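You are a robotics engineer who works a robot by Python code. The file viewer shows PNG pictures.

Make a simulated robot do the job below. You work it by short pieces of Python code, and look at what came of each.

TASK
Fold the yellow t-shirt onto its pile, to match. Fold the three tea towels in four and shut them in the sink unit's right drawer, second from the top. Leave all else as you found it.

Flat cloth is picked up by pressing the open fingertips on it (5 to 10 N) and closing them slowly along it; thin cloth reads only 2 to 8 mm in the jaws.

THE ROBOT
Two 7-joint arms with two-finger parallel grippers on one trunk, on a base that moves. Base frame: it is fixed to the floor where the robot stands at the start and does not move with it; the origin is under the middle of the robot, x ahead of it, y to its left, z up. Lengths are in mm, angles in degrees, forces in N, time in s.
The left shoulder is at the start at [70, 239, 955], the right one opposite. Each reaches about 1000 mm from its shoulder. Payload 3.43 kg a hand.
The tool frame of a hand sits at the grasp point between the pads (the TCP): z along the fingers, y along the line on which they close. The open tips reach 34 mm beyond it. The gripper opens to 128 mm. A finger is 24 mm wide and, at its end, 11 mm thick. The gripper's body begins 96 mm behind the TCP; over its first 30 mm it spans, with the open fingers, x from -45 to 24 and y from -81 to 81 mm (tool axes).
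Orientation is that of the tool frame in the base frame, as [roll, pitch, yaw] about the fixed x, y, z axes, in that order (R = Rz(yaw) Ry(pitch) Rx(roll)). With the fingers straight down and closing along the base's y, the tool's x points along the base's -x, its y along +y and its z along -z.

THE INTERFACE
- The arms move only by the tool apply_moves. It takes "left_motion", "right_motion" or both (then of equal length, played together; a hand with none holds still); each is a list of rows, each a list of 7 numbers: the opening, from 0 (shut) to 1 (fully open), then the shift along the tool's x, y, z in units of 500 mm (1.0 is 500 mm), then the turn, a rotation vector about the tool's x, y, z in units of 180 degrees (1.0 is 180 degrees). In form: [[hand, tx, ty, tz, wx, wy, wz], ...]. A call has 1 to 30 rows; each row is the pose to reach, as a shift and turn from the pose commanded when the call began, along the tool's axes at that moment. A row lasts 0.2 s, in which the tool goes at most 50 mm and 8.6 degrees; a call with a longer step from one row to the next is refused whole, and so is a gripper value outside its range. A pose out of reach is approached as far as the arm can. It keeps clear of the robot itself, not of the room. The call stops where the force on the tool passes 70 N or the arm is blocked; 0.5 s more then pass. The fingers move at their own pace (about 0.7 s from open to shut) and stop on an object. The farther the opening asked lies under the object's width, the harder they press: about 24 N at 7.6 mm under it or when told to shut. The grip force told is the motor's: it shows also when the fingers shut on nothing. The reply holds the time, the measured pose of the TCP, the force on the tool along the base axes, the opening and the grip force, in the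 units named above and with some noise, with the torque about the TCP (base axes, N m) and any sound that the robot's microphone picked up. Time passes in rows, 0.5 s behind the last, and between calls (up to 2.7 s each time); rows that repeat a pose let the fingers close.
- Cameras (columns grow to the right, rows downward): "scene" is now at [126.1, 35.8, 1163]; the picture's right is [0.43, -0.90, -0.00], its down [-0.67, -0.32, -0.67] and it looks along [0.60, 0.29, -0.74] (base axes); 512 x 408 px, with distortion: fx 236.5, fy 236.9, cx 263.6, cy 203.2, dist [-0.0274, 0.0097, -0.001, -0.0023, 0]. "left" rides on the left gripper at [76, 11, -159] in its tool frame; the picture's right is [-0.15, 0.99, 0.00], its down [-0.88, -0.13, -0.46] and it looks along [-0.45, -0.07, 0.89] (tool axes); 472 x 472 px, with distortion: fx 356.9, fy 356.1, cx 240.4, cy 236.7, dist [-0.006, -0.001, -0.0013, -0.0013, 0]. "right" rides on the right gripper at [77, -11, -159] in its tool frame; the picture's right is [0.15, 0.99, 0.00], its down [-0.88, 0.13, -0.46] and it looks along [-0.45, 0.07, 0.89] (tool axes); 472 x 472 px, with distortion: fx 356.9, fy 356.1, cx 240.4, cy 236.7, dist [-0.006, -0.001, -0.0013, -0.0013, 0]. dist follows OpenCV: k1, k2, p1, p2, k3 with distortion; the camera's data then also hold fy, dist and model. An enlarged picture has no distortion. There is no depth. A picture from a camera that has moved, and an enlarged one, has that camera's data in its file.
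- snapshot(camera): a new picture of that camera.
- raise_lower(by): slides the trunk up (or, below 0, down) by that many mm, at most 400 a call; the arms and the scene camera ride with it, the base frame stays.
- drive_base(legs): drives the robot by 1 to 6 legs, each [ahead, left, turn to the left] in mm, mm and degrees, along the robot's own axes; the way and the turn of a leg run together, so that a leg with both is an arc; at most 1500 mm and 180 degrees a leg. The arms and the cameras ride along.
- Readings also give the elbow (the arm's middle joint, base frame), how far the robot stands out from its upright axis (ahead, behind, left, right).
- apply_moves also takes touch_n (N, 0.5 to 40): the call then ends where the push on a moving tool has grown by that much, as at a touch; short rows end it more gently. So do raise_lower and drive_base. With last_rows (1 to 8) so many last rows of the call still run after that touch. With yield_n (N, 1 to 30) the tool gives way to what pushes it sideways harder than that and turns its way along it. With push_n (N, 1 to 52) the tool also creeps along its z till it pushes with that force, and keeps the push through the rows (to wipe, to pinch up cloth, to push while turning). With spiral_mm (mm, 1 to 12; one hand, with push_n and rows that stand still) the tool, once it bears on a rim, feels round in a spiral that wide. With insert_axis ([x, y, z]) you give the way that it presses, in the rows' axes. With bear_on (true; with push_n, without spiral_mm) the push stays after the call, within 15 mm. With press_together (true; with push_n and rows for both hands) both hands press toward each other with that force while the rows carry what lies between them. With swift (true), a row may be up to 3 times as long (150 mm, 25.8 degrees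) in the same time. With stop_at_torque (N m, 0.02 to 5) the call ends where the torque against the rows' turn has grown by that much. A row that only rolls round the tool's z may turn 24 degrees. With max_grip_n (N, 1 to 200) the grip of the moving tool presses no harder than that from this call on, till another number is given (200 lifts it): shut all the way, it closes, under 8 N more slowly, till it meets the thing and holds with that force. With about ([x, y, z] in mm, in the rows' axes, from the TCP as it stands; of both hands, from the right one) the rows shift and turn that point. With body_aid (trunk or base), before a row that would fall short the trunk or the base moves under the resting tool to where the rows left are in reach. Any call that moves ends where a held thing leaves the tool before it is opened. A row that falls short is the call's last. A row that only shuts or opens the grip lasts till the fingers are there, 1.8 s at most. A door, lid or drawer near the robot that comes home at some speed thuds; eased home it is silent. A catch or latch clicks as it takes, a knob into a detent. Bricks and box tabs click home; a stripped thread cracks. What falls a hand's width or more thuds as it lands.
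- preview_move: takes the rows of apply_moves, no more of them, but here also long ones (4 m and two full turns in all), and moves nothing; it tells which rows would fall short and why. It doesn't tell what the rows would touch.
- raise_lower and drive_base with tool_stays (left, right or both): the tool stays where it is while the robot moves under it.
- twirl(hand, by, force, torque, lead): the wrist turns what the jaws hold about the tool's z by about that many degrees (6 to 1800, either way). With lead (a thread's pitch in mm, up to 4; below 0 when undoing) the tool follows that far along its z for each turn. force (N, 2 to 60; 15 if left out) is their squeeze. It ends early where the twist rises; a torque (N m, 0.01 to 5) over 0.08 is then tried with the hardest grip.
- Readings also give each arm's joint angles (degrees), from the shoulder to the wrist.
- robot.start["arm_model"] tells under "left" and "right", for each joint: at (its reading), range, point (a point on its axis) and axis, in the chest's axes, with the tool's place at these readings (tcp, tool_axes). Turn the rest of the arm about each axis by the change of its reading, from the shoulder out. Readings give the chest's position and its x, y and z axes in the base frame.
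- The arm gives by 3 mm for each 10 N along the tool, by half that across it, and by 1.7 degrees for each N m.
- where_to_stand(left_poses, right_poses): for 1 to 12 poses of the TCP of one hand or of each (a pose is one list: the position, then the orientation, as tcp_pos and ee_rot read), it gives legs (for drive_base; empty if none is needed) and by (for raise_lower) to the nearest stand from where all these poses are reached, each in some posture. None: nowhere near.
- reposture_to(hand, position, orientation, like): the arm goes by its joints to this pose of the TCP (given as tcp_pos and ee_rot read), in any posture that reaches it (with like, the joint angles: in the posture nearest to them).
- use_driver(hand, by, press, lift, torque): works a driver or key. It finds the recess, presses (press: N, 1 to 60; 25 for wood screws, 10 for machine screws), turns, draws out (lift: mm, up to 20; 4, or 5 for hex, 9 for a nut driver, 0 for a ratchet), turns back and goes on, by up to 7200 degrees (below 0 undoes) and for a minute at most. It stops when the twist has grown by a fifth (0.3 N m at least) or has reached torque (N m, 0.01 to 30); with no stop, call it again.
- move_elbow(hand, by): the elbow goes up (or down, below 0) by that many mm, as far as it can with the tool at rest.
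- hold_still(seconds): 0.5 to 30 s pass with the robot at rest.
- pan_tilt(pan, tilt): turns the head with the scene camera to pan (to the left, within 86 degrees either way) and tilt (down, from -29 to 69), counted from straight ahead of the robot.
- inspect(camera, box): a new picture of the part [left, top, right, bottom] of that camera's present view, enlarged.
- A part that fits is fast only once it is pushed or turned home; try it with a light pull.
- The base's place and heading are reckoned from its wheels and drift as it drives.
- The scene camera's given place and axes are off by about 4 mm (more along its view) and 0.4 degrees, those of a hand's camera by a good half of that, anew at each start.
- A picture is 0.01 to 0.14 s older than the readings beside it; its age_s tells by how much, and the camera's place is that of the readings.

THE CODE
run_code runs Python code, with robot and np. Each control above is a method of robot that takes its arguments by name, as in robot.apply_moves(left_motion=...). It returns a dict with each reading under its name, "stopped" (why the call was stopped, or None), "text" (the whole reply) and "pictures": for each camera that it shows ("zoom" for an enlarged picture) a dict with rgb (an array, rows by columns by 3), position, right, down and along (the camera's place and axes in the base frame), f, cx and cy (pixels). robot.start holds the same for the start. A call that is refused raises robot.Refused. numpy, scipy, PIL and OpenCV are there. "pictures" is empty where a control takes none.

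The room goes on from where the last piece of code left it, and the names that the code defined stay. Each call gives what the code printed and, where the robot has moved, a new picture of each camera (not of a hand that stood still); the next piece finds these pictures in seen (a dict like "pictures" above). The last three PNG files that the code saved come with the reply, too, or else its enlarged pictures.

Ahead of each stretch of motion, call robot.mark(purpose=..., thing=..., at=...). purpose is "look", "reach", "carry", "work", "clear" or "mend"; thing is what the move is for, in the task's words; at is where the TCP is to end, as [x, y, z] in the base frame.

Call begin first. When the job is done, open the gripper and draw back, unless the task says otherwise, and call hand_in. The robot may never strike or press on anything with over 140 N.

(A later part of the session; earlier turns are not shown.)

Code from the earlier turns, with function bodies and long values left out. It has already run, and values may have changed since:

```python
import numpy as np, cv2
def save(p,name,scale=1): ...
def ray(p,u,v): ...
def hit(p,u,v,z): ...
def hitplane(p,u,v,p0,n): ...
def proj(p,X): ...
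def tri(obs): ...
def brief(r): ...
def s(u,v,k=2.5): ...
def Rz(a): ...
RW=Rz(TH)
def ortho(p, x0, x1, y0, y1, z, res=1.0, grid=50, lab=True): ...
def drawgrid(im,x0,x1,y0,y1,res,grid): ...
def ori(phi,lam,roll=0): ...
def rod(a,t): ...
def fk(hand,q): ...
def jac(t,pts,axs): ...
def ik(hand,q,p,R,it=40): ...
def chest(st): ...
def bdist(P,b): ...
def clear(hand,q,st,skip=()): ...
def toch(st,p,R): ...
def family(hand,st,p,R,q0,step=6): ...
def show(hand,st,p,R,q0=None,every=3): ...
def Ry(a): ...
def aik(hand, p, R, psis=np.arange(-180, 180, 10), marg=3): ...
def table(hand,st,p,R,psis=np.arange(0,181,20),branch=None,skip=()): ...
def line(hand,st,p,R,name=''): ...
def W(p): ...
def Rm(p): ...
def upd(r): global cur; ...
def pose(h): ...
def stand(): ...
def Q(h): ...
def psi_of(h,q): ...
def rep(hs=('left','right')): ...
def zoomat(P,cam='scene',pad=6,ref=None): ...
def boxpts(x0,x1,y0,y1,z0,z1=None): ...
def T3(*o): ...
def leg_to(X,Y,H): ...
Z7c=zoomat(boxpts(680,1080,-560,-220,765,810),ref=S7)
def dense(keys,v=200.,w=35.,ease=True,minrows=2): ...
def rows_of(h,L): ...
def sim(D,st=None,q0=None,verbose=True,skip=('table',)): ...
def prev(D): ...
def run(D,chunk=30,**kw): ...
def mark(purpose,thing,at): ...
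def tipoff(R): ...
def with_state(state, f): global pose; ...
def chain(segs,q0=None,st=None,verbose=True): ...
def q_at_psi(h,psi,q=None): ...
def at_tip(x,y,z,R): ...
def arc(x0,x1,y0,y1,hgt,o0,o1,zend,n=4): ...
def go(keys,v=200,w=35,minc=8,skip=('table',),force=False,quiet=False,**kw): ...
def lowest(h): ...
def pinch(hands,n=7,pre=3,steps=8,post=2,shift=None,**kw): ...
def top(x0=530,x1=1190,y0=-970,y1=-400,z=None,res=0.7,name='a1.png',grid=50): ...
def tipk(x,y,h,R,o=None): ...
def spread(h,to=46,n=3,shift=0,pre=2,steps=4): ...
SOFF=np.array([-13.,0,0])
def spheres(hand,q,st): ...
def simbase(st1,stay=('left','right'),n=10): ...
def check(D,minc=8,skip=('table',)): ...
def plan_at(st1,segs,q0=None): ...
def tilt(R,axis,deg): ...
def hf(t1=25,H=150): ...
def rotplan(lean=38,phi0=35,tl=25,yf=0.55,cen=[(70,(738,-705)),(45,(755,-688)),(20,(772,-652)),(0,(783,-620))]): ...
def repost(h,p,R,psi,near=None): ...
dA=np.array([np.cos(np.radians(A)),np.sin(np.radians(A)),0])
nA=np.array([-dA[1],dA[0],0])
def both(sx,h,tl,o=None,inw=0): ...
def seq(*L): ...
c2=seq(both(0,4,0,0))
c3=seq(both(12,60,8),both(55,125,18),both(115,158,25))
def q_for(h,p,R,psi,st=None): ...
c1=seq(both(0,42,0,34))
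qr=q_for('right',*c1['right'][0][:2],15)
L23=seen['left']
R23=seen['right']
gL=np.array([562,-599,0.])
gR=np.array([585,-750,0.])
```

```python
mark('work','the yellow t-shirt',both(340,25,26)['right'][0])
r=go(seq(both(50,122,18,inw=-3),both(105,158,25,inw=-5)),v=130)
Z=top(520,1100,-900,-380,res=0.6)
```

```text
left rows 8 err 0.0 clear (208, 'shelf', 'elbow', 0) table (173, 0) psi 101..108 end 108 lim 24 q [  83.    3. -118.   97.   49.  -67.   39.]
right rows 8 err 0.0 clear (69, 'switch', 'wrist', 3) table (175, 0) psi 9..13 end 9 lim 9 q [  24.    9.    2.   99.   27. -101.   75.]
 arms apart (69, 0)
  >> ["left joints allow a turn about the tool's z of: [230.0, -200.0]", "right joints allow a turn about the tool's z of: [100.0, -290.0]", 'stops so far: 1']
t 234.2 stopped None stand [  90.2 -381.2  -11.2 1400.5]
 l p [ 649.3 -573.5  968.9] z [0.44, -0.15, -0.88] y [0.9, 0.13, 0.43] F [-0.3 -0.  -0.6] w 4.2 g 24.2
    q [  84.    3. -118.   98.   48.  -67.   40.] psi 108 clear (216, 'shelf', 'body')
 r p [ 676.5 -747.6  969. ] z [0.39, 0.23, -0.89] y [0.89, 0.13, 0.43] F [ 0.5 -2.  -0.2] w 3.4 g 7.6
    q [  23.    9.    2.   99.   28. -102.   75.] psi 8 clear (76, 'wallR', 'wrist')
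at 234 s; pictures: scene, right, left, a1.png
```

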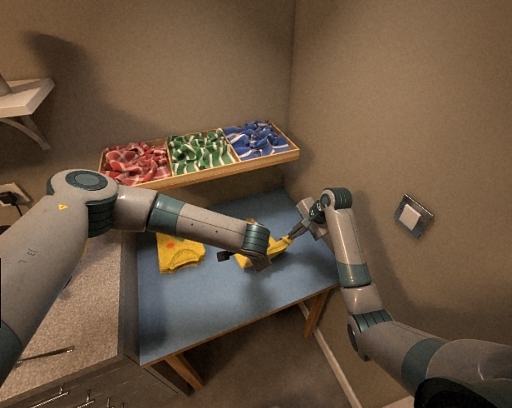

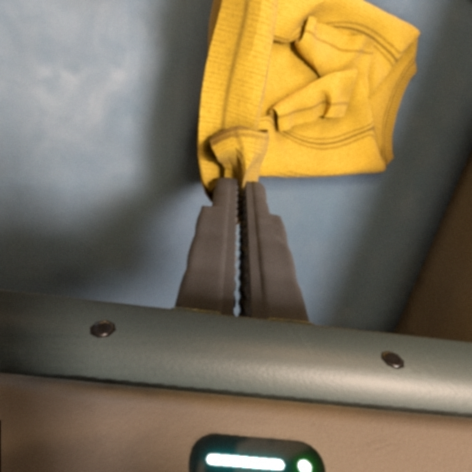

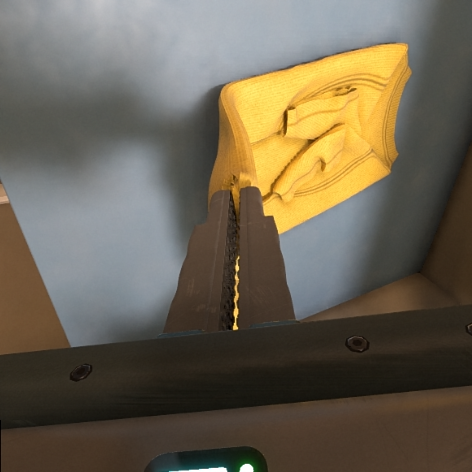

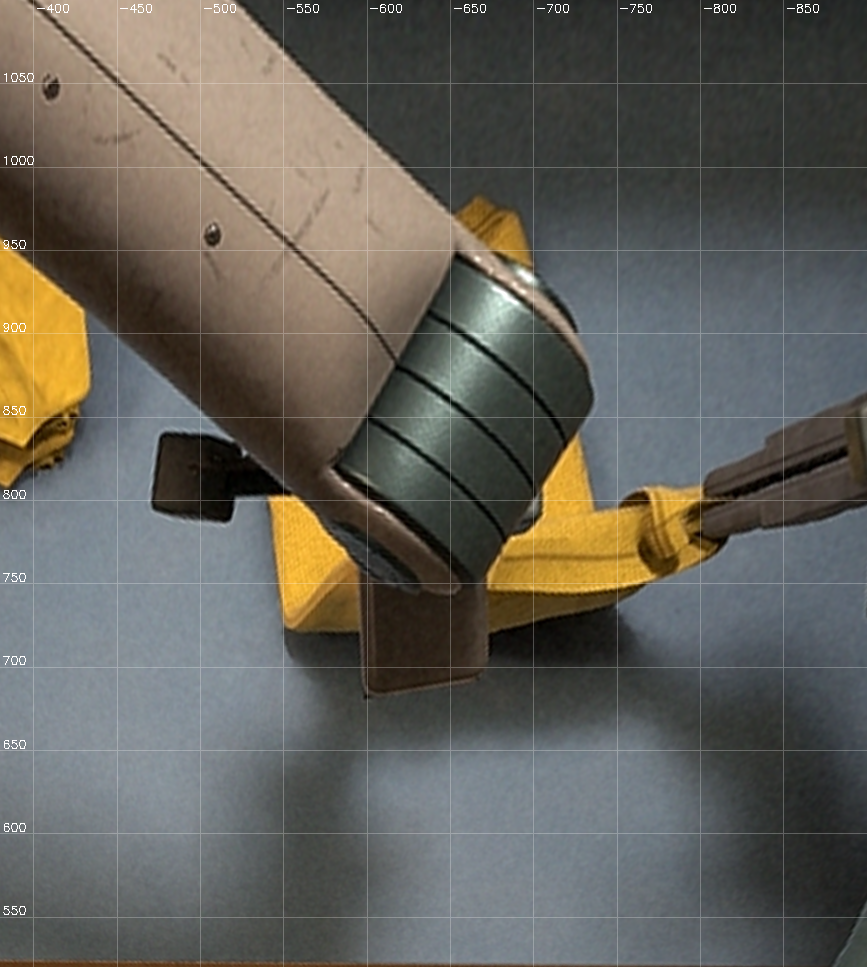

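```python
def drive_room(dx,dy,dh=0,**kw):
    st=stand(); d=Rz(np.radians(st[2]+dh/2)).T@np.array([dx,dy,0.])
    r=upd(robot.drive_base(legs=[[float(d[0]),float(d[1]),float(dh)]],**kw))
    if r['stopped']: print('STOPPED',r['stopped'])
    return r
r=drive_room(*(110*dA[:2]))
r=go(seq(both(285,120,30,inw=-5),both(325,62,30,inw=-4),both(332,32,26,inw=-4)),v=120)
Z=top(620,1100,-850,-420,res=0.5); save(Z,'a2.png',2)
```

```text
left rows 11 err 0.1 clear (76, 'shelf', 'fore', 10) table (116, 10) psi 109..112 end 112 lim 23 q [  72.    0. -123.   65.   49.  -46.   23.]
right rows 11 err 0.1 clear (47, 'shelf', 'wrist', 9) table (121, 10) psi 5..8 end 5 lim 14 q [ 34.   4.  -2.  58.  24. -73.  65.]
 arms apart (77, 10)
  >> ["left joints allow a turn about the tool's z of: [210.0, -210.0]", "right joints allow a turn about the tool's z of: [130.0, -260.0]", 'stops so far: 1']
t 239.1 stopped None stand [ 200.2 -364.3  -11.2 1400.1]
 l p [ 874.5 -540.8  842.3] z [0.46, -0.15, -0.88] y [0.89, 0.14, 0.44] F [ 0.2 -0.1  0.3] w 4.0 g 24.2
    q [  72.    1. -123.   67.   48.  -47.   24.] psi 111 clear (74, 'shelf', 'wrist')
 r p [ 900.  -712.6  842.5] z [0.41, 0.24, -0.88] y [0.89, 0.13, 0.44] F [ 0.9 -1.3  0.6] w 3.4 g 7.9
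    q [ 34.   4.  -1.  60.  24. -73.  65.] psi 5 clear (46, 'shelf', 'wrist')
at 239 s; pictures: scene, right, left, a1.png, a2.png
```

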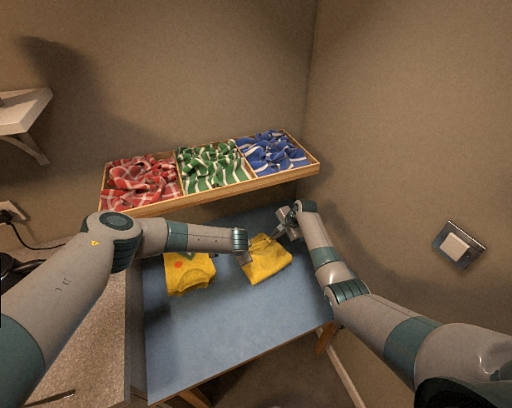

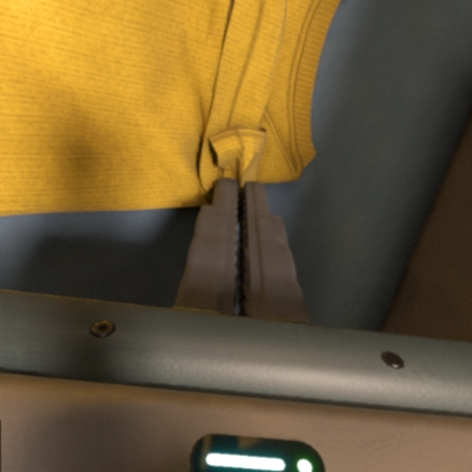

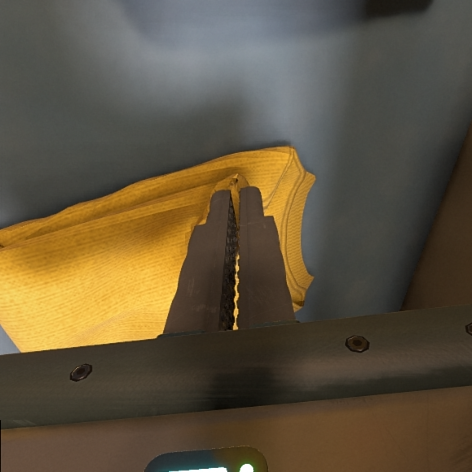

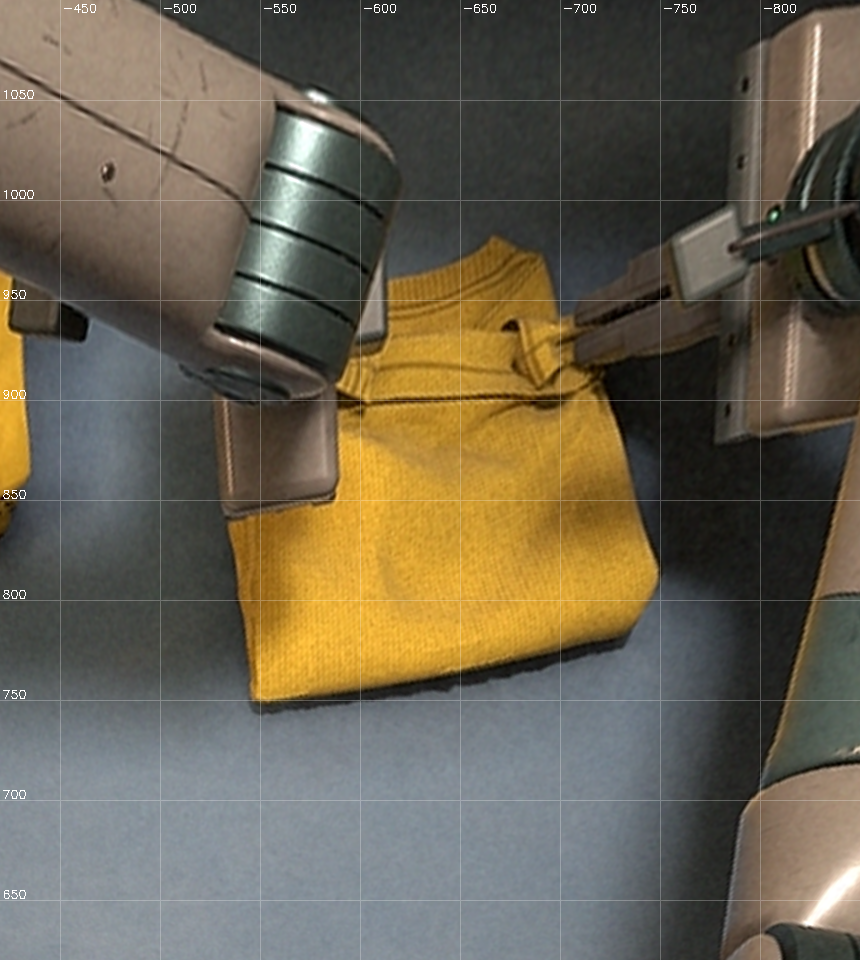

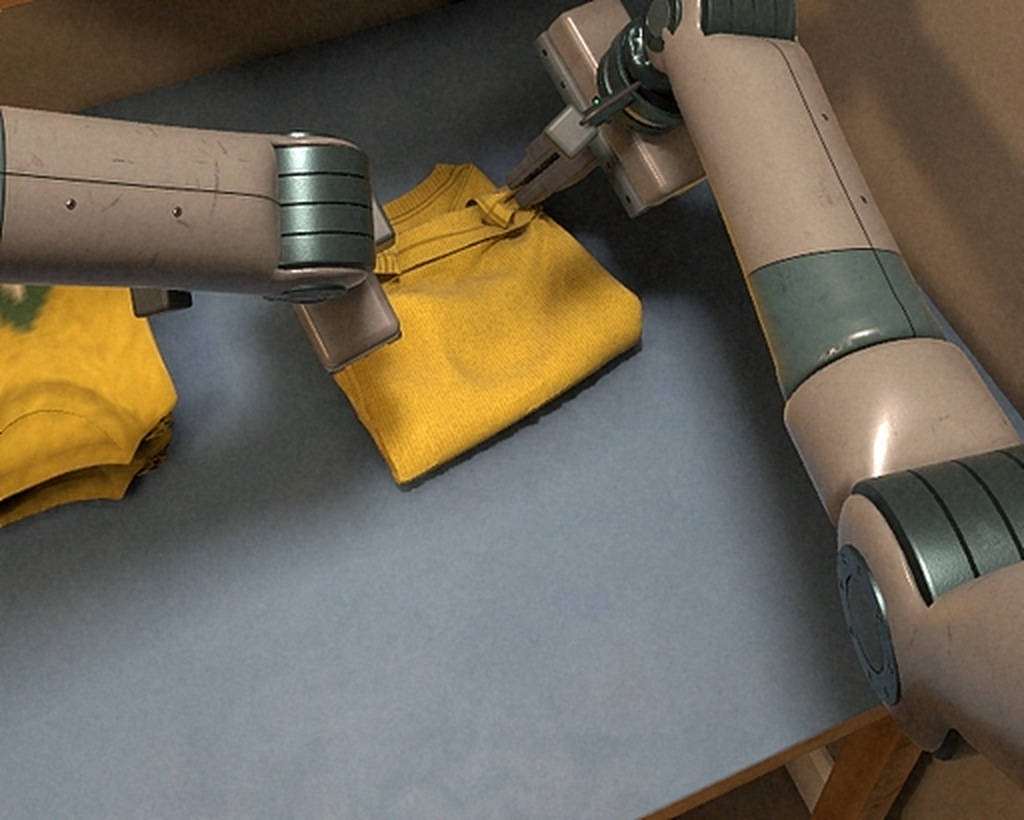

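```python
gL+=nA*9; gR+=nA*11
r=go(seq(both(334,21,14,inw=-4)),v=60,w=25,quiet=True)
mark('clear','the yellow t-shirt',both(200,70,15)['right'][0])
r=go(seq(both(345,21,14,20,inw=-4),both(376,20,14,24,inw=-4),both(372,45,24,30,inw=-8),both(290,75,24,40,inw=-30),both(200,70,12,44,inw=-45)),v=110)
Z=top(620,1100,-850,-420,res=0.5); save(Z,'a2.png',2)
```

```text
>> ["left joints allow a turn about the tool's z of: [170.0, -220.0]", "right joints allow a turn about the tool's z of: [120.0, -250.0]", 'stops so far: 1']
left rows 15 err 0.1 clear (15, 'shelf', 'fore', 2) table (126, 0) psi 108..118 end 113 lim 19 q [  80.    7. -125.   93.   55.  -50.   35.]
right rows 15 err 0.1 clear (7, 'shelf', 'wrist', 4) table (131, 3) psi 4..11 end 11 lim 15 q [  27.   10.   -0.   81.   24. -100.   71.]
 arms apart (75, 2)
!! right shelf wrist 7
Traceback (most recent call last):
  File "code102", line 5, in <module>
    r=go(seq(both(345,21,14,20,inw=-4),both(376,20,14,24,inw=-4),both(372,45,24,30,inw=-8),both(290,75,24,40,inw=-30),both(200,70,12,44,inw=-45)),v=110)
  File "code30", line 14, in go
    if not force and not check(D,minc,skip): raise RuntimeError('path not clear')
                                             ^^^^^^^^^^^^^^^^^^^^^^^^^^^^^^^^^^^^
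RuntimeError: path not clear
at 241 s; pictures: scene, right, left
```

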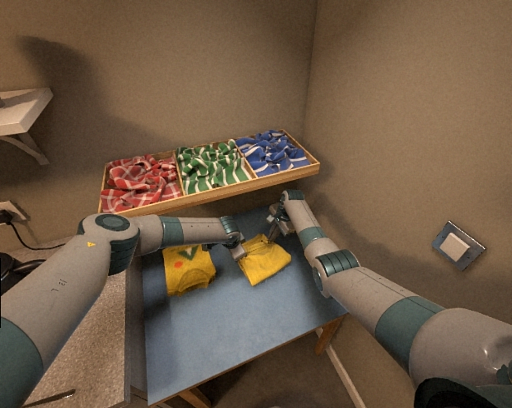

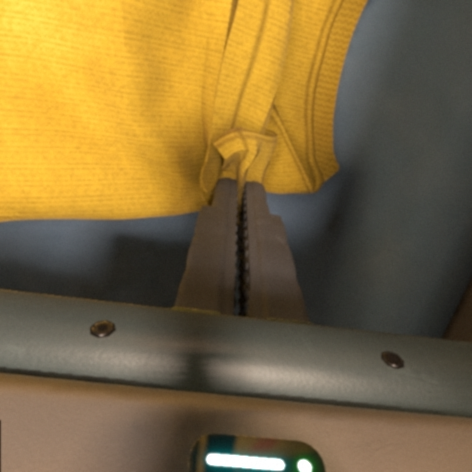

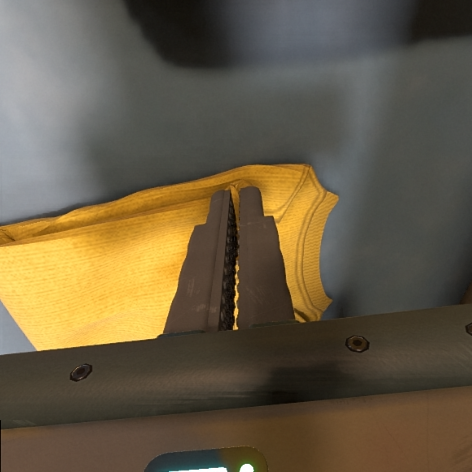

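```python
r=go(seq(both(345,22,18,20,inw=-4),both(374,22,24,24,inw=-4),both(366,46,32,30,inw=-8),both(280,72,26,40,inw=-30),both(195,70,12,44,inw=-45)),v=110,minc=14)
Z=top(620,1100,-850,-420,res=0.5); save(Z,'a2.png',2)
```

```text
left rows 14 err 0.1 clear (37, 'shelf', 'wrist', 0) table (112, 3) psi 110..116 end 111 lim 19 q [  78.    8. -123.   94.   54.  -52.   34.]
right rows 14 err 0.1 clear (16, 'shelf', 'wrist', 0) table (117, 3) psi 3..11 end 11 lim 15 q [  26.   11.   -1.   82.   24. -100.   72.]
 arms apart (75, 2)
  >> ["left joints allow a turn about the tool's z of: [220.0, -210.0]", "right joints allow a turn about the tool's z of: [130.0, -270.0]", 'stops so far: 1']
t 243.9 stopped None stand [ 199.7 -364.5  -11.2 1400. ]
 l p [ 738.5 -511.2  882.8] z [0.23, -0.18, -0.96] y [0.97, 0.15, 0.2] F [0.5 0.1 0.1] w 44.1 g 0.0
    q [  77.    9. -120.   94.   54.  -55.   32.] psi 107 clear (101, 'shelf', 'elbow')
 r p [ 776.5 -761.9  882.6] z [0.18, 0.21, -0.96] y [0.97, 0.14, 0.21] F [ 1.3 -0.6  0.3] w 44.3 g 0.0
    q [  26.   11.   -1.   83.   25. -100.   72.] psi 12 clear (69, 'wallR', 'wrist')
at 244 s; pictures: scene, right, left, a1.png, a2.png
```

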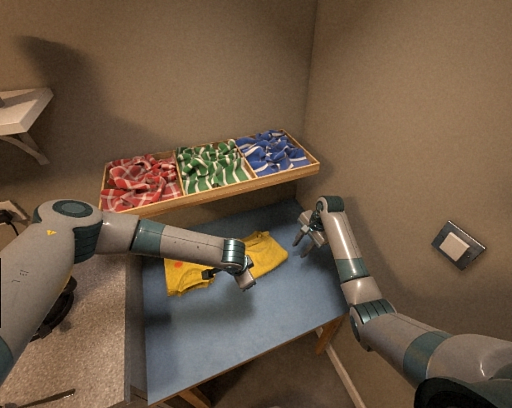

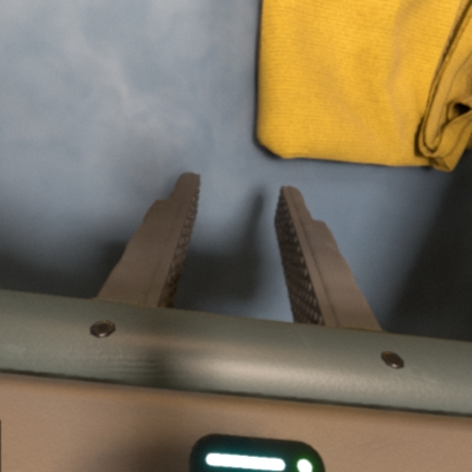

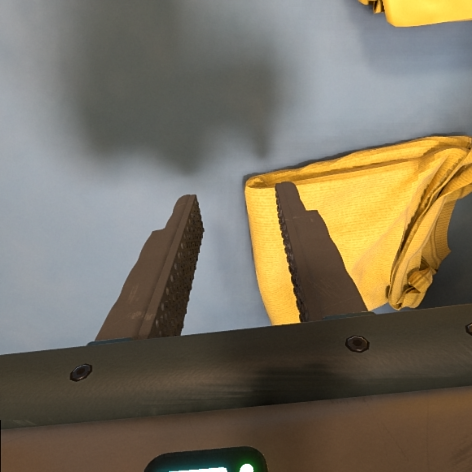

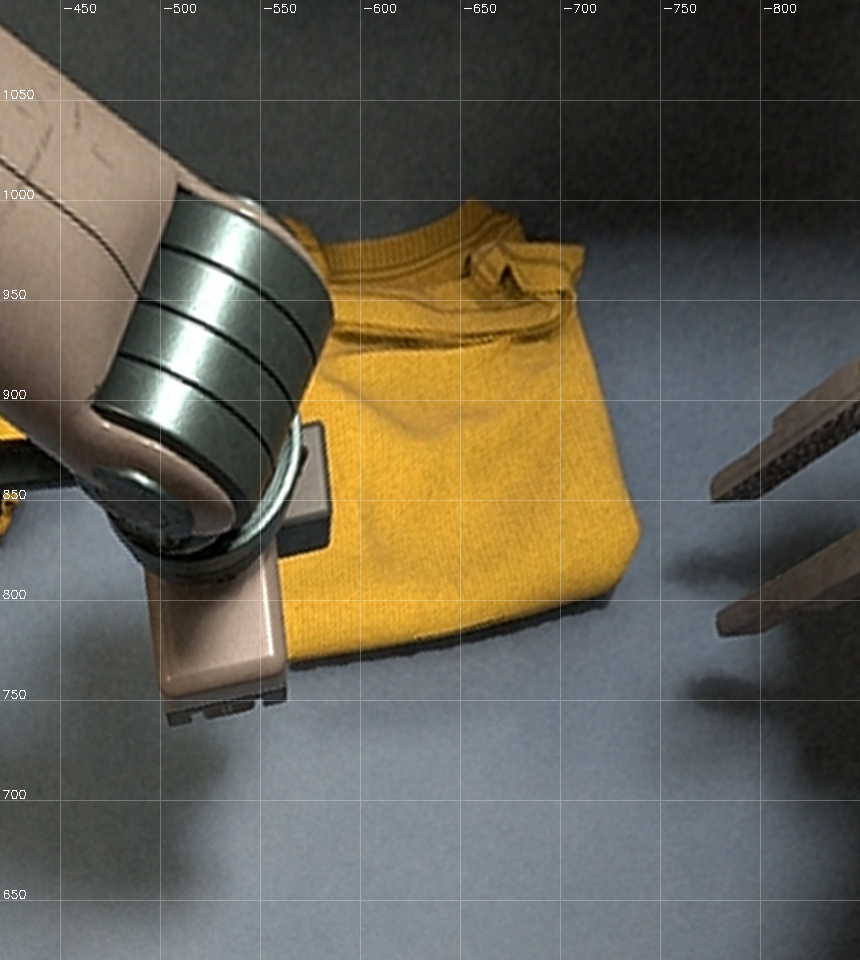

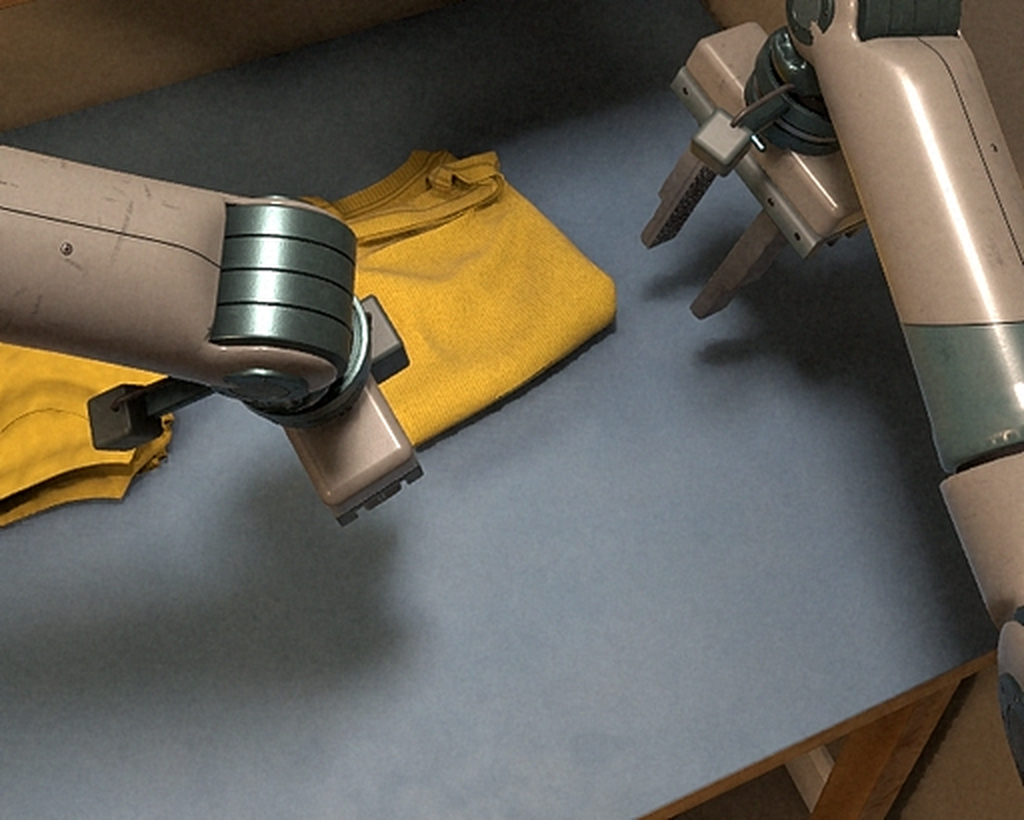

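```python
L24=seen['left'];R24=seen['right']
print('fold L',Rm(hit(L24,245,183,786)),Rm(hit(L24,272,322,786)),'fold R',Rm(hit(R24,258,140,786)),Rm(hit(R24,282,158,786)),Rm(hit(R24,262,5,786)))
Zp=dict(Z7c); Zp['position']=np.array(Z7c['position'])+RW@SOFF
save(ortho(Zp,780,1100,-480,-200,817,0.4,20),'a1.png')
A=11; dA=np.array([np.cos(np.radians(A)),np.sin(np.radians(A)),0]); nA=np.array([-dA[1],dA[0],0])
def pair(c,ang,h,tl,half=76,o=None,lo=12,ro=10):
    d=np.array([np.cos(np.radians(ang)),np.sin(np.radians(ang)),0]); n=np.array([-d[1],d[0],0]); c=np.array([c[0],c[1],0.])
    return {'left':tipk(*(c+n*half)[:2],h,tilt(ori(-90+ang,lo),n,-tl),o),'right':tipk(*(c-n*half)[:2],h,tilt(ori(-90+ang,-ro),n,-tl),o)}
g0=(790,-630)
d1=seq(pair(g0,A,10,10,o=36))
d2=seq(pair((800,-628),A,80,25),pair((810,-620),A,190,42),pair((800,-560),8,262,48),pair((795,-345),0,262,48))
d3=seq(pair((815,-340),0,235,48),pair((920,-340),0,140,48),pair((1020,-340),0,58,42))
q=chain([d1,d2,d3])
```

```text
fold L [ 765.  -540.2  786. ] [ 796.7 -714.3  786. ] fold R [ 802.1 -716.9  786. ] [ 824.3 -724.3  786. ] [ 778.9 -633.9  786. ]
left rows 5 err 0.1 clear (98, 'shelf', 'elbow', 1) table (121, 4) psi 106..107 end 106 lim 25 q [  71.    2. -120.   75.   60.  -48.   23.]
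right rows 5 err 0.1 clear (73, 'shelf', 'wrist', 2) table (126, 4) psi 10..11 end 10 lim 16 q [ 28.   7.  -5.  70.  21. -91.  71.]
 arms apart (68, 4)
left rows 16 err 0.1 clear (102, 'shelf', 'elbow', 0) table (124, 0) psi 107..127 end 124 lim 6 q [  96.   40. -139.  138.    7.  -77.   42.]
right rows 16 err 0.1 clear (76, 'shelf', 'wrist', 0) table (129, 0) psi -7..10 end -1 lim 14 q [ 13.  -9. -30. 120.  -6. -88. 103.]
 arms apart (68, 0)
left rows 11 err 0.1 clear (21, 'shelf', 'fore', 10) table (108, 10) psi 124..134 end 134 lim 7 q [  79.   27. -138.   75.    8.  -28.   44.]
right rows 11 err 0.1 clear (42, 'shelf', 'wrist', 9) table (111, 10) psi -1..23 end 23 lim 13 q [ 43. -10. -40.  42.  12. -40. 113.]
 arms apart (68, 0)
at 244 s; pictures: a1.png
```

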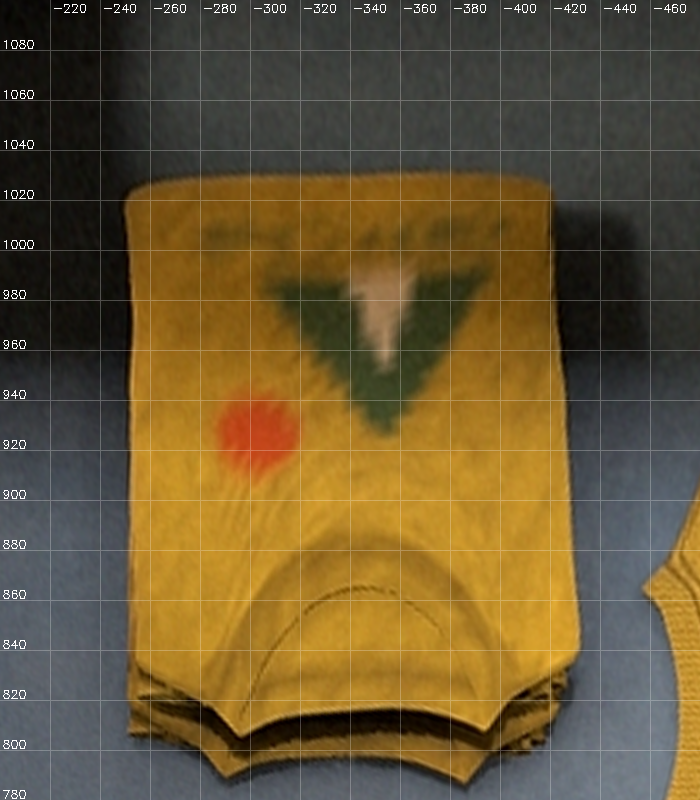

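```python
A=11.8; dA=np.array([np.cos(np.radians(A)),np.sin(np.radians(A)),0]); nA=np.array([-dA[1],dA[0],0])
g0=np.array([783.5,-628.5])+9*dA[:2]
d1=seq(pair(g0,A,30,10,o=36),pair(g0,A,9,10,o=36))
d2=seq(pair((808,-626),A,80,25),pair((815,-620),A,190,42),pair((810,-560),8,258,48),pair((800,-345),0,258,48))
d3=seq(pair((812,-340),0,238,48),pair((920,-340),0,140,48),pair((1015,-340),0,60,42))
for ps in (95,85):
    ql=q_at_psi('left',ps); print(ps,fk('left',ql)[2][3][2]-fk('left',Q('left'))[2][3][2]); chain([d1,d2,d3],{'left':ql})
```

```text
95 -44.36449936226947
left rows 5 err 0.1 clear (93, 'shelf', 'elbow', 0) table (120, 4) psi 94..95 end 94 lim 28 q [  64.    5. -109.   75.   54.  -55.   18.]
right rows 5 err 0.1 clear (57, 'shelf', 'wrist', 2) table (125, 4) psi 10..11 end 10 lim 15 q [ 29.   7.  -6.  69.  21. -91.  70.]
 arms apart (68, 3)
left rows 16 err 0.1 clear (98, 'shelf', 'elbow', 3) table (123, 0) psi 94..118 end 118 lim 7 q [  91.   44. -132.  137.    7.  -76.   36.]
right rows 16 err 0.1 clear (72, 'shelf', 'wrist', 0) table (128, 0) psi -7..10 end -2 lim 13 q [ 13. -10. -30. 119.  -6. -87. 102.]
 arms apart (68, 0)
left rows 10 err 0.1 clear (25, 'shelf', 'fore', 9) table (110, 9) psi 119..129 end 129 lim 8 q [  77.   29. -133.   76.   10.  -30.   37.]
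right rows 10 err 0.1 clear (42, 'shelf', 'wrist', 8) table (113, 9) psi -2..20 end 20 lim 13 q [ 41. -10. -37.  45.  10. -42. 112.]
 arms apart (68, 0)
85 -82.60614677410678
left rows 5 err 0.1 clear (97, 'khandle', 'elbow', 0) table (120, 4) psi 84..85 end 84 lim 30 q [  59.    7. -100.   75.   49.  -60.   13.]
right rows 5 err 0.1 clear (57, 'shelf', 'wrist', 2) table (125, 4) psi 10..11 end 10 lim 15 q [ 29.   7.  -6.  69.  21. -91.  70.]
 arms apart (68, 3)
left rows 16 err 0.1 clear (89, 'kettle', 'elbow', 11) table (123, 0) psi 84..108 end 108 lim 7 q [  82.   48. -120.  137.    8.  -78.   26.]
right rows 16 err 0.1 clear (72, 'shelf', 'wrist', 0) table (128, 0) psi -7..10 end -2 lim 13 q [ 13. -10. -30. 119.  -6. -87. 102.]
 arms apart (68, 0)
left rows 10 err 0.1 clear (27, 'khandle', 'fore', 9) table (110, 9) psi 109..120 end 120 lim 8 q [  73.   32. -123.   76.   14.  -31.   25.]
right rows 10 err 0.1 clear (42, 'shelf', 'wrist', 8) table (113, 9) psi -2..20 end 20 lim 13 q [ 41. -10. -37.  45.  10. -42. 112.]
 arms apart (68, 0)
at 244 s; pictures: none, as the robot has not moved
```

```python
mark('reach','the yellow t-shirt',d1['right'][-1][0])
r=go(d1,v=100)
r=pinch(('left','right'),n=4,pre=3,steps=3,post=1,shift={'left':12,'right':12})
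```

```text
left rows 8 err 0.1 clear (100, 'shelf', 'elbow', 0) table (120, 7) psi 106..107 end 106 lim 25 q [  70.    2. -120.   75.   60.  -48.   24.]
right rows 8 err 0.1 clear (57, 'shelf', 'wrist', 4) table (125, 7) psi 10..11 end 10 lim 15 q [ 29.   7.  -6.  69.  21. -91.  70.]
 arms apart (68, 5)
  >> ["left joints allow a turn about the tool's z of: [210.0, -200.0]", "right joints allow a turn about the tool's z of: [120.0, -270.0]", 'stops so far: 1']
t 246.0 stopped None stand [ 199.5 -364.1  -11.2 1400.2]
 l p [ 769.7 -545.7  822.4] z [0.21, -0.17, -0.96] y [0.97, 0.2, 0.17] F [-0.2 -0.3  1.1] w 38.0 g 0.2
    q [  70.    3. -119.   75.   59.  -49.   24.] psi 105 clear (101, 'shelf', 'elbow')
 r p [ 803.2 -707.7  822.4] z [0.13, 0.21, -0.97] y [0.96, 0.21, 0.18] F [ 0.  -0.9  2.5] w 35.3 g 0.0
    q [ 28.   7.  -6.  70.  21. -91.  70.] psi 10 clear (70, 'shelf', 'wrist')
['stops so far: 1']
t 247.8 stopped None stand [ 198.9 -364.   -11.2 1400.1]
 l p [ 781.5 -543.9  822.9] z [0.21, -0.17, -0.96] y [0.97, 0.2, 0.17] F [-1.3 -0.4  2.5] w 7.1 g 9.4
    q [  70.    3. -119.   74.   61.  -48.   21.] psi 105 clear (101, 'shelf', 'fore')
 r p [ 813.9 -705.   823.5] z [0.13, 0.2, -0.97] y [0.96, 0.21, 0.17] F [-1.1 -1.2  3.7] w 8.6 g 13.3
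    q [ 30.   6.  -6.  67.  21. -91.  70.] psi 9 clear (60, 'shelf', 'wrist')
[array([ 787. , -539.9,  788.1]), array([ 820.7, -707.6,  788.8])]
at 248 s; pictures: scene, right, left
```

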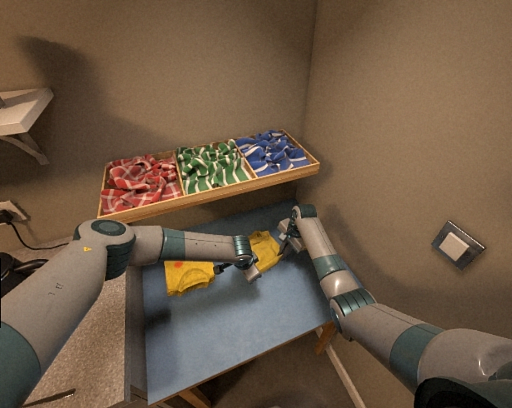

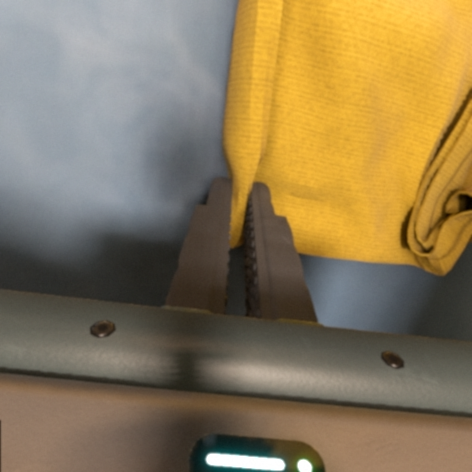

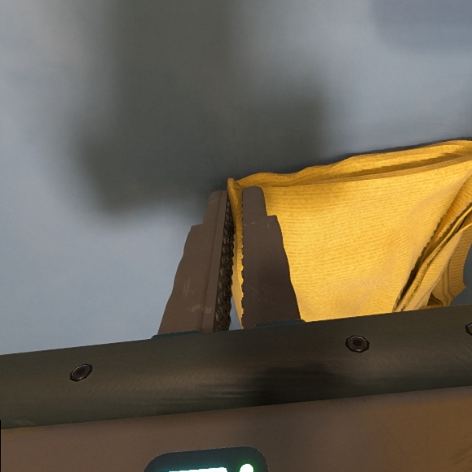

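```python
mark('carry','the yellow t-shirt',(1000,-340,860))
r=go(seq(pair((812,-625),A,80,25),pair((815,-615),A,190,42),pair((800,-560),7,268,48)),v=140)
Z=zoomat(boxpts(700,900,-700,-420,780,1060)); save(Z,'a1.png',2)
```

```text
left rows 13 err 0.1 clear (101, 'shelf', 'elbow', 0) table (125, 0) psi 105..116 end 116 lim 23 q [  93.    6. -124.  119.   33.  -88.   51.]
right rows 13 err 0.1 clear (63, 'shelf', 'wrist', 0) table (130, 0) psi 1..9 end 1 lim 22 q [ 17.   1.   1. 120.  25. -93.  78.]
 arms apart (68, 9)
  >> ["left joints allow a turn about the tool's z of: [250.0, -220.0]", "right joints allow a turn about the tool's z of: [30.0, -360.0]", 'stops so far: 1']
t 251.4 stopped None stand [ 199.1 -363.8  -11.2 1401.1]
 l p [ 765.5 -480.7 1069.4] z [0.75, -0.12, -0.66] y [0.67, 0.08, 0.74] F [ 0.   0.  -1.4] w 6.3 g 7.6
    q [  93.    6. -124.  119.   33.  -89.   51.] psi 115 clear (143, 'shelf', 'body')
 r p [ 786.3 -643.6 1069.5] z [0.7, 0.26, -0.66] y [0.67, 0.08, 0.74] F [ 0.7 -1.4 -0.2] w 7.8 g 11.3
    q [ 17.   1.   1. 120.  25. -93.  78.] psi 1 clear (119, 'shelf', 'body')
at 252 s; pictures: scene, right, left, a1.png
```

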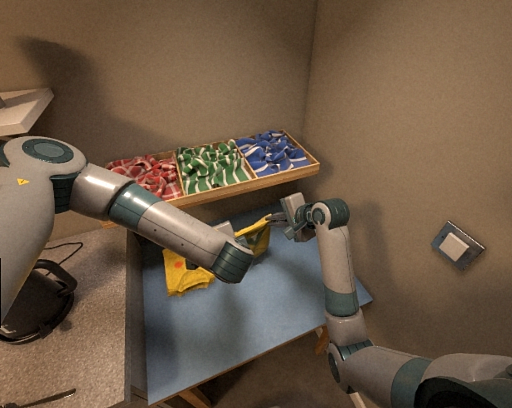

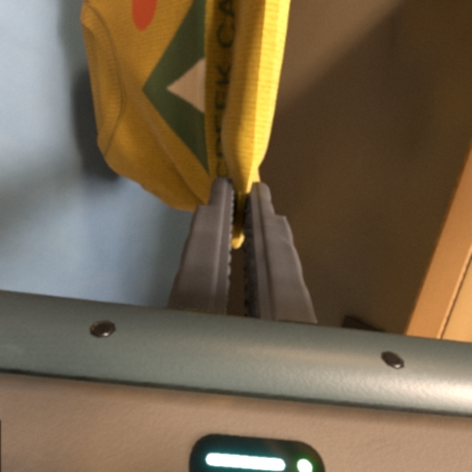

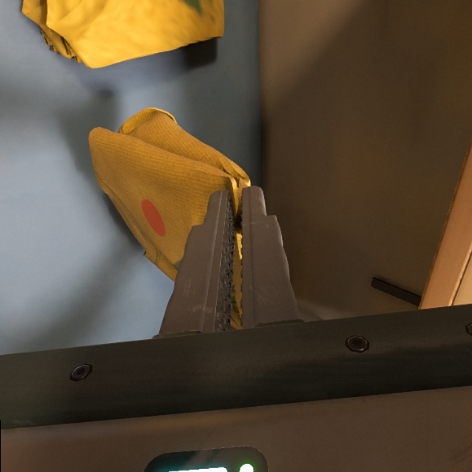

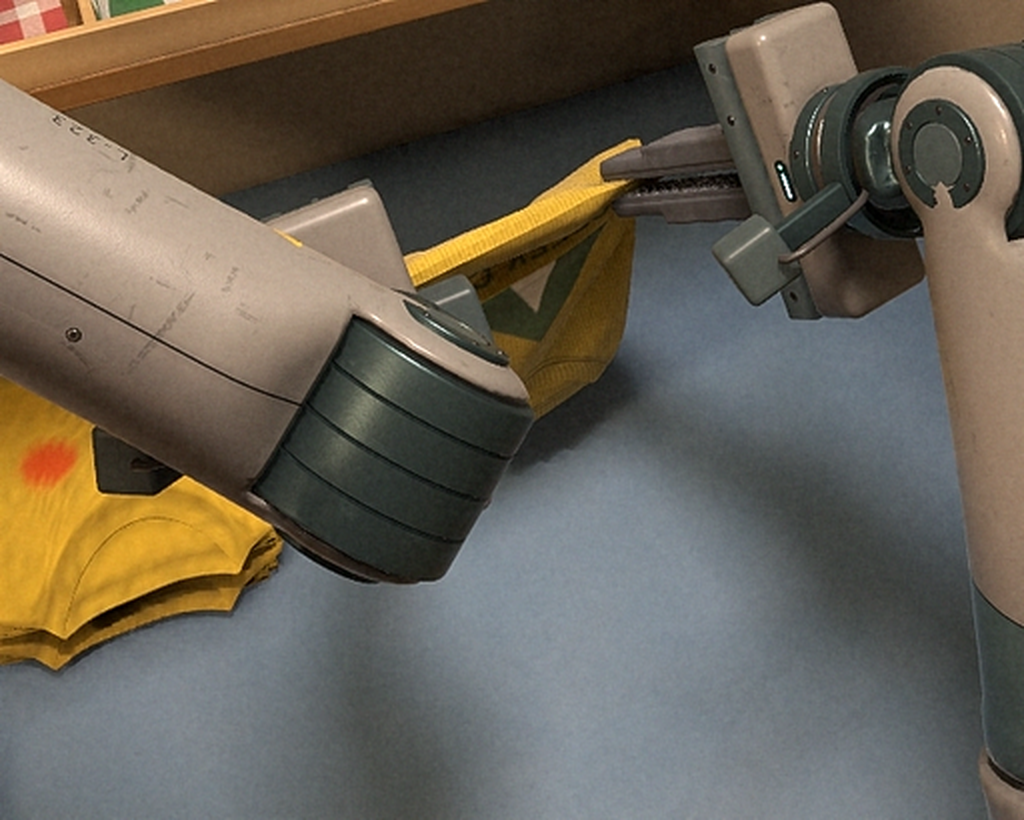

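```python
R25=seen['right'];L25=seen['left']
Zs=dict(Z); Zs['position']=np.array(Z['position'])+RW@SOFF
a=robot.inspect(camera='right',box=[60,0,290,230])['pictures']['zoom']; save(a,'a1.png',2)
b=robot.inspect(camera='left',box=[70,90,280,300])['pictures']['zoom']; save(b,'a2.png',2)
c=zoomat(boxpts(780,840,-660,-560,820,900)); save(c,'a3.png',1.5)
```

```text
at 252 s; pictures: a1.png, a2.png, a3.png
```

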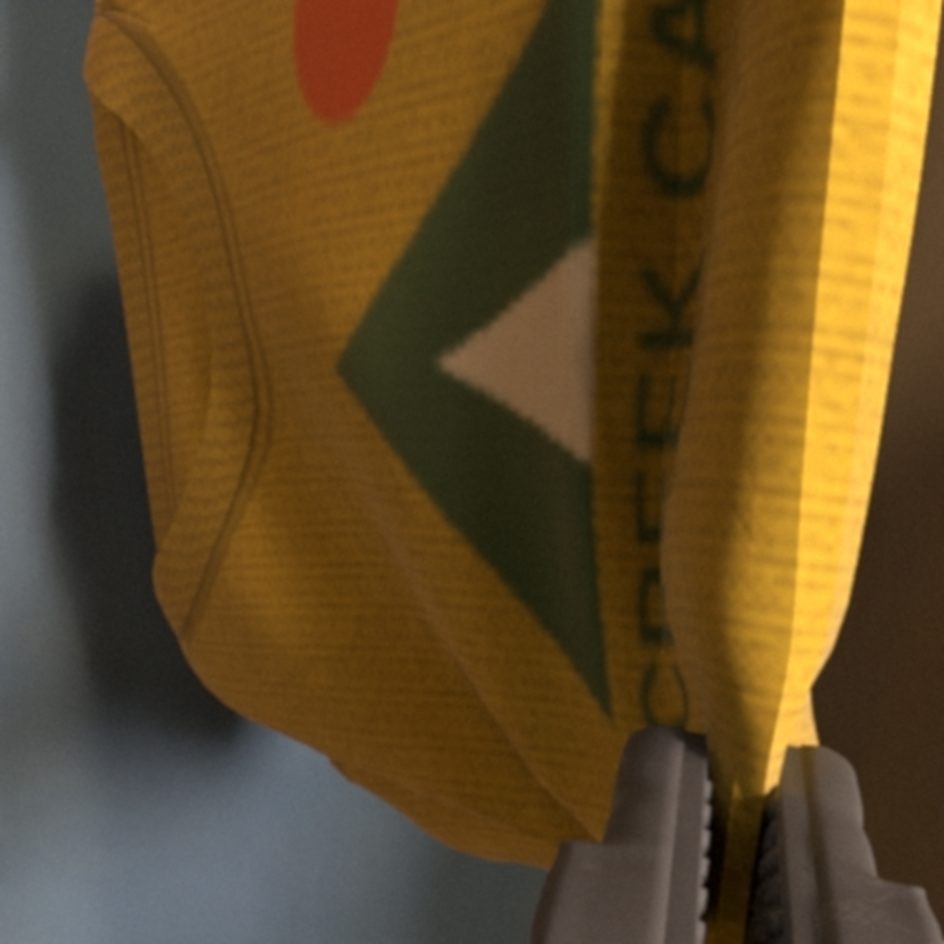

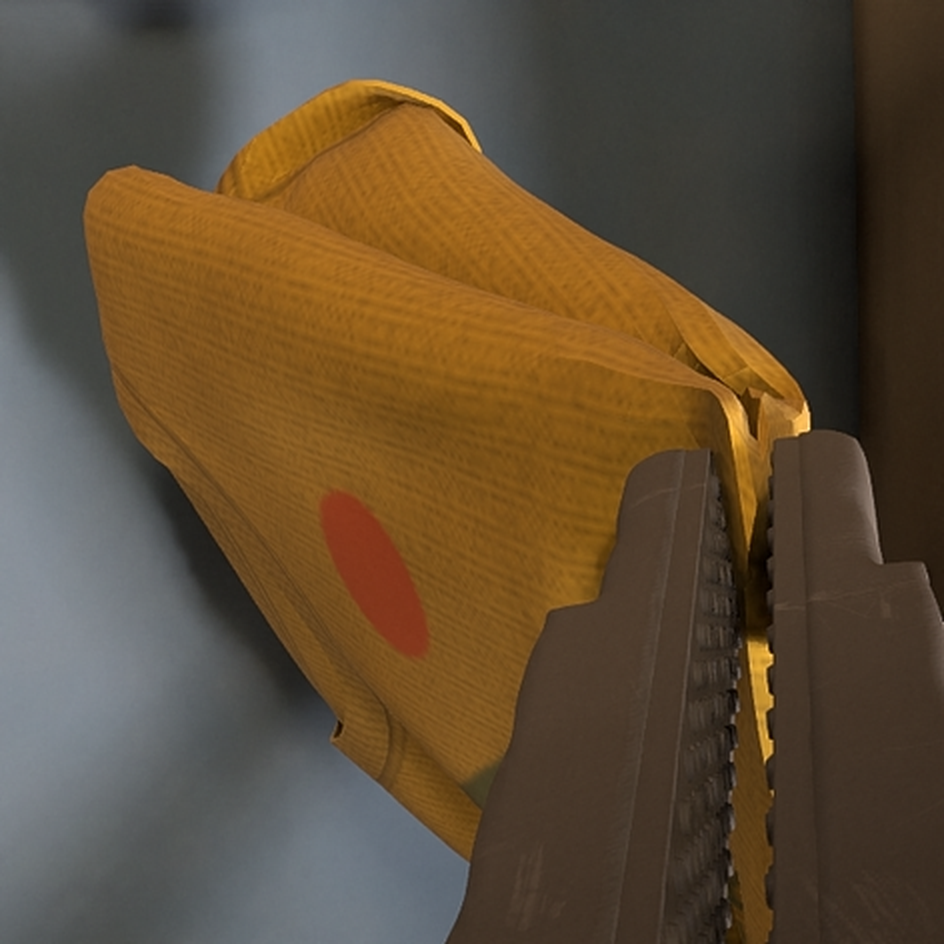

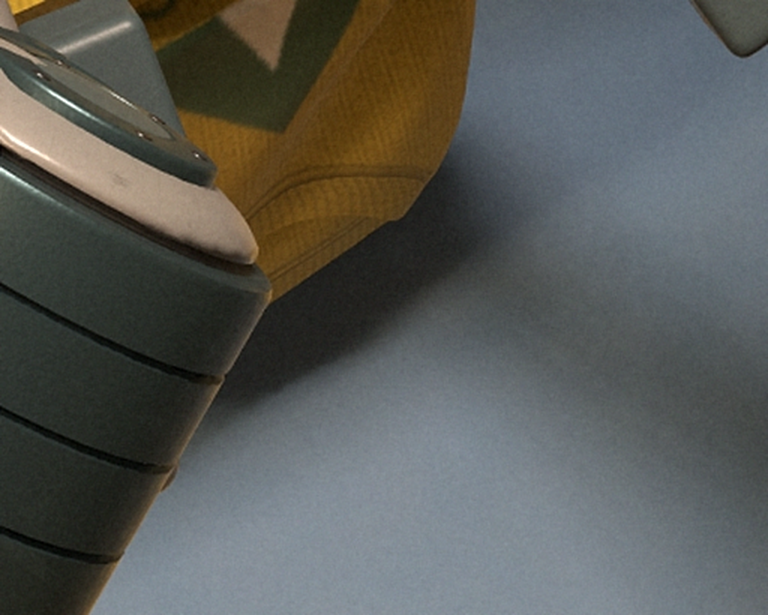

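```python
print('tip R',T3((a,*s(155,577,2)),(b,*s(331,741,2))))
print('tip L',T3((a,*s(84,72,2)),(b,*s(135,435,2))))
print('hem L corner if z=',[(z,Rm(hit(b,*s(360,80,2),z)).round(0)) for z in (850,870)],'shoulder L',[(z,Rm(hit(b,*s(120,168,2),z)).round(0)) for z in (850,870)])
```

```text
tip R ([821.7, -621.9, 863.4], [0.5, 0.5])
tip L ([798.4, -528.8, 855.3], [0.8, 0.8])
hem L corner if z= [(850, array([ 878., -473.,  850.])), (870, array([ 864., -467.,  870.]))] shoulder L [(850, array([ 816., -476.,  850.])), (870, array([ 806., -471.,  870.]))]
at 252 s; pictures: none, as the robot has not moved
```

```python
k=seq(pair((785,-420),3,268,48),pair((775,-332),0,250,48),pair((790,-332),0,222,48),pair((850,-334),0,178,48),pair((930,-337),0,115,48),pair((990,-339),0,72,48))
r=go(k,v=130,minc=12)
Z=top(760,1100,-520,-180,z=830,res=0.4,grid=20); save(Z,'a2.png',2)
```

```text
left rows 23 err 0.1 clear (38, 'counter', 'cam', 22) table (107, 22) psi 116..130 end 130 lim 4 q [  77.   31. -135.   84.   -2.  -41.   46.]
right rows 23 err 0.1 clear (72, 'shelf', 'wrist', 22) table (110, 22) psi -7..9 end 9 lim 13 q [ 31. -10. -30.  59.   1. -42. 108.]
 arms apart (67, 0)
  >> ["left joints allow a turn about the tool's z of: [230.0, -270.0]", "right joints allow a turn about the tool's z of: [10.0, -360.0]", 'stops so far: 1']
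t 257.6 stopped None stand [ 200.  -361.4  -11.2 1400.3]
 l p [ 965.3 -256.1  874.6] z [0.73, -0.21, -0.65] y [0.67, 0.0, 0.75] F [-0.5  0.1 -0.3] w 6.3 g 7.4
    q [  71.   35. -121.   86.    0.  -42.   32.] psi 117 clear (26, 'kettle', 'fore')
 r p [ 965.3 -421.2  874.3] z [0.73, 0.18, -0.66] y [0.67, 0.01, 0.74] F [ 0.1 -1.3  1. ] w 7.8 g 11.7
    q [ 31. -10. -29.  60.   1. -43. 106.] psi 8 clear (67, 'shelf', 'wrist')
at 258 s; pictures: scene, right, left, a1.png, a2.png
```

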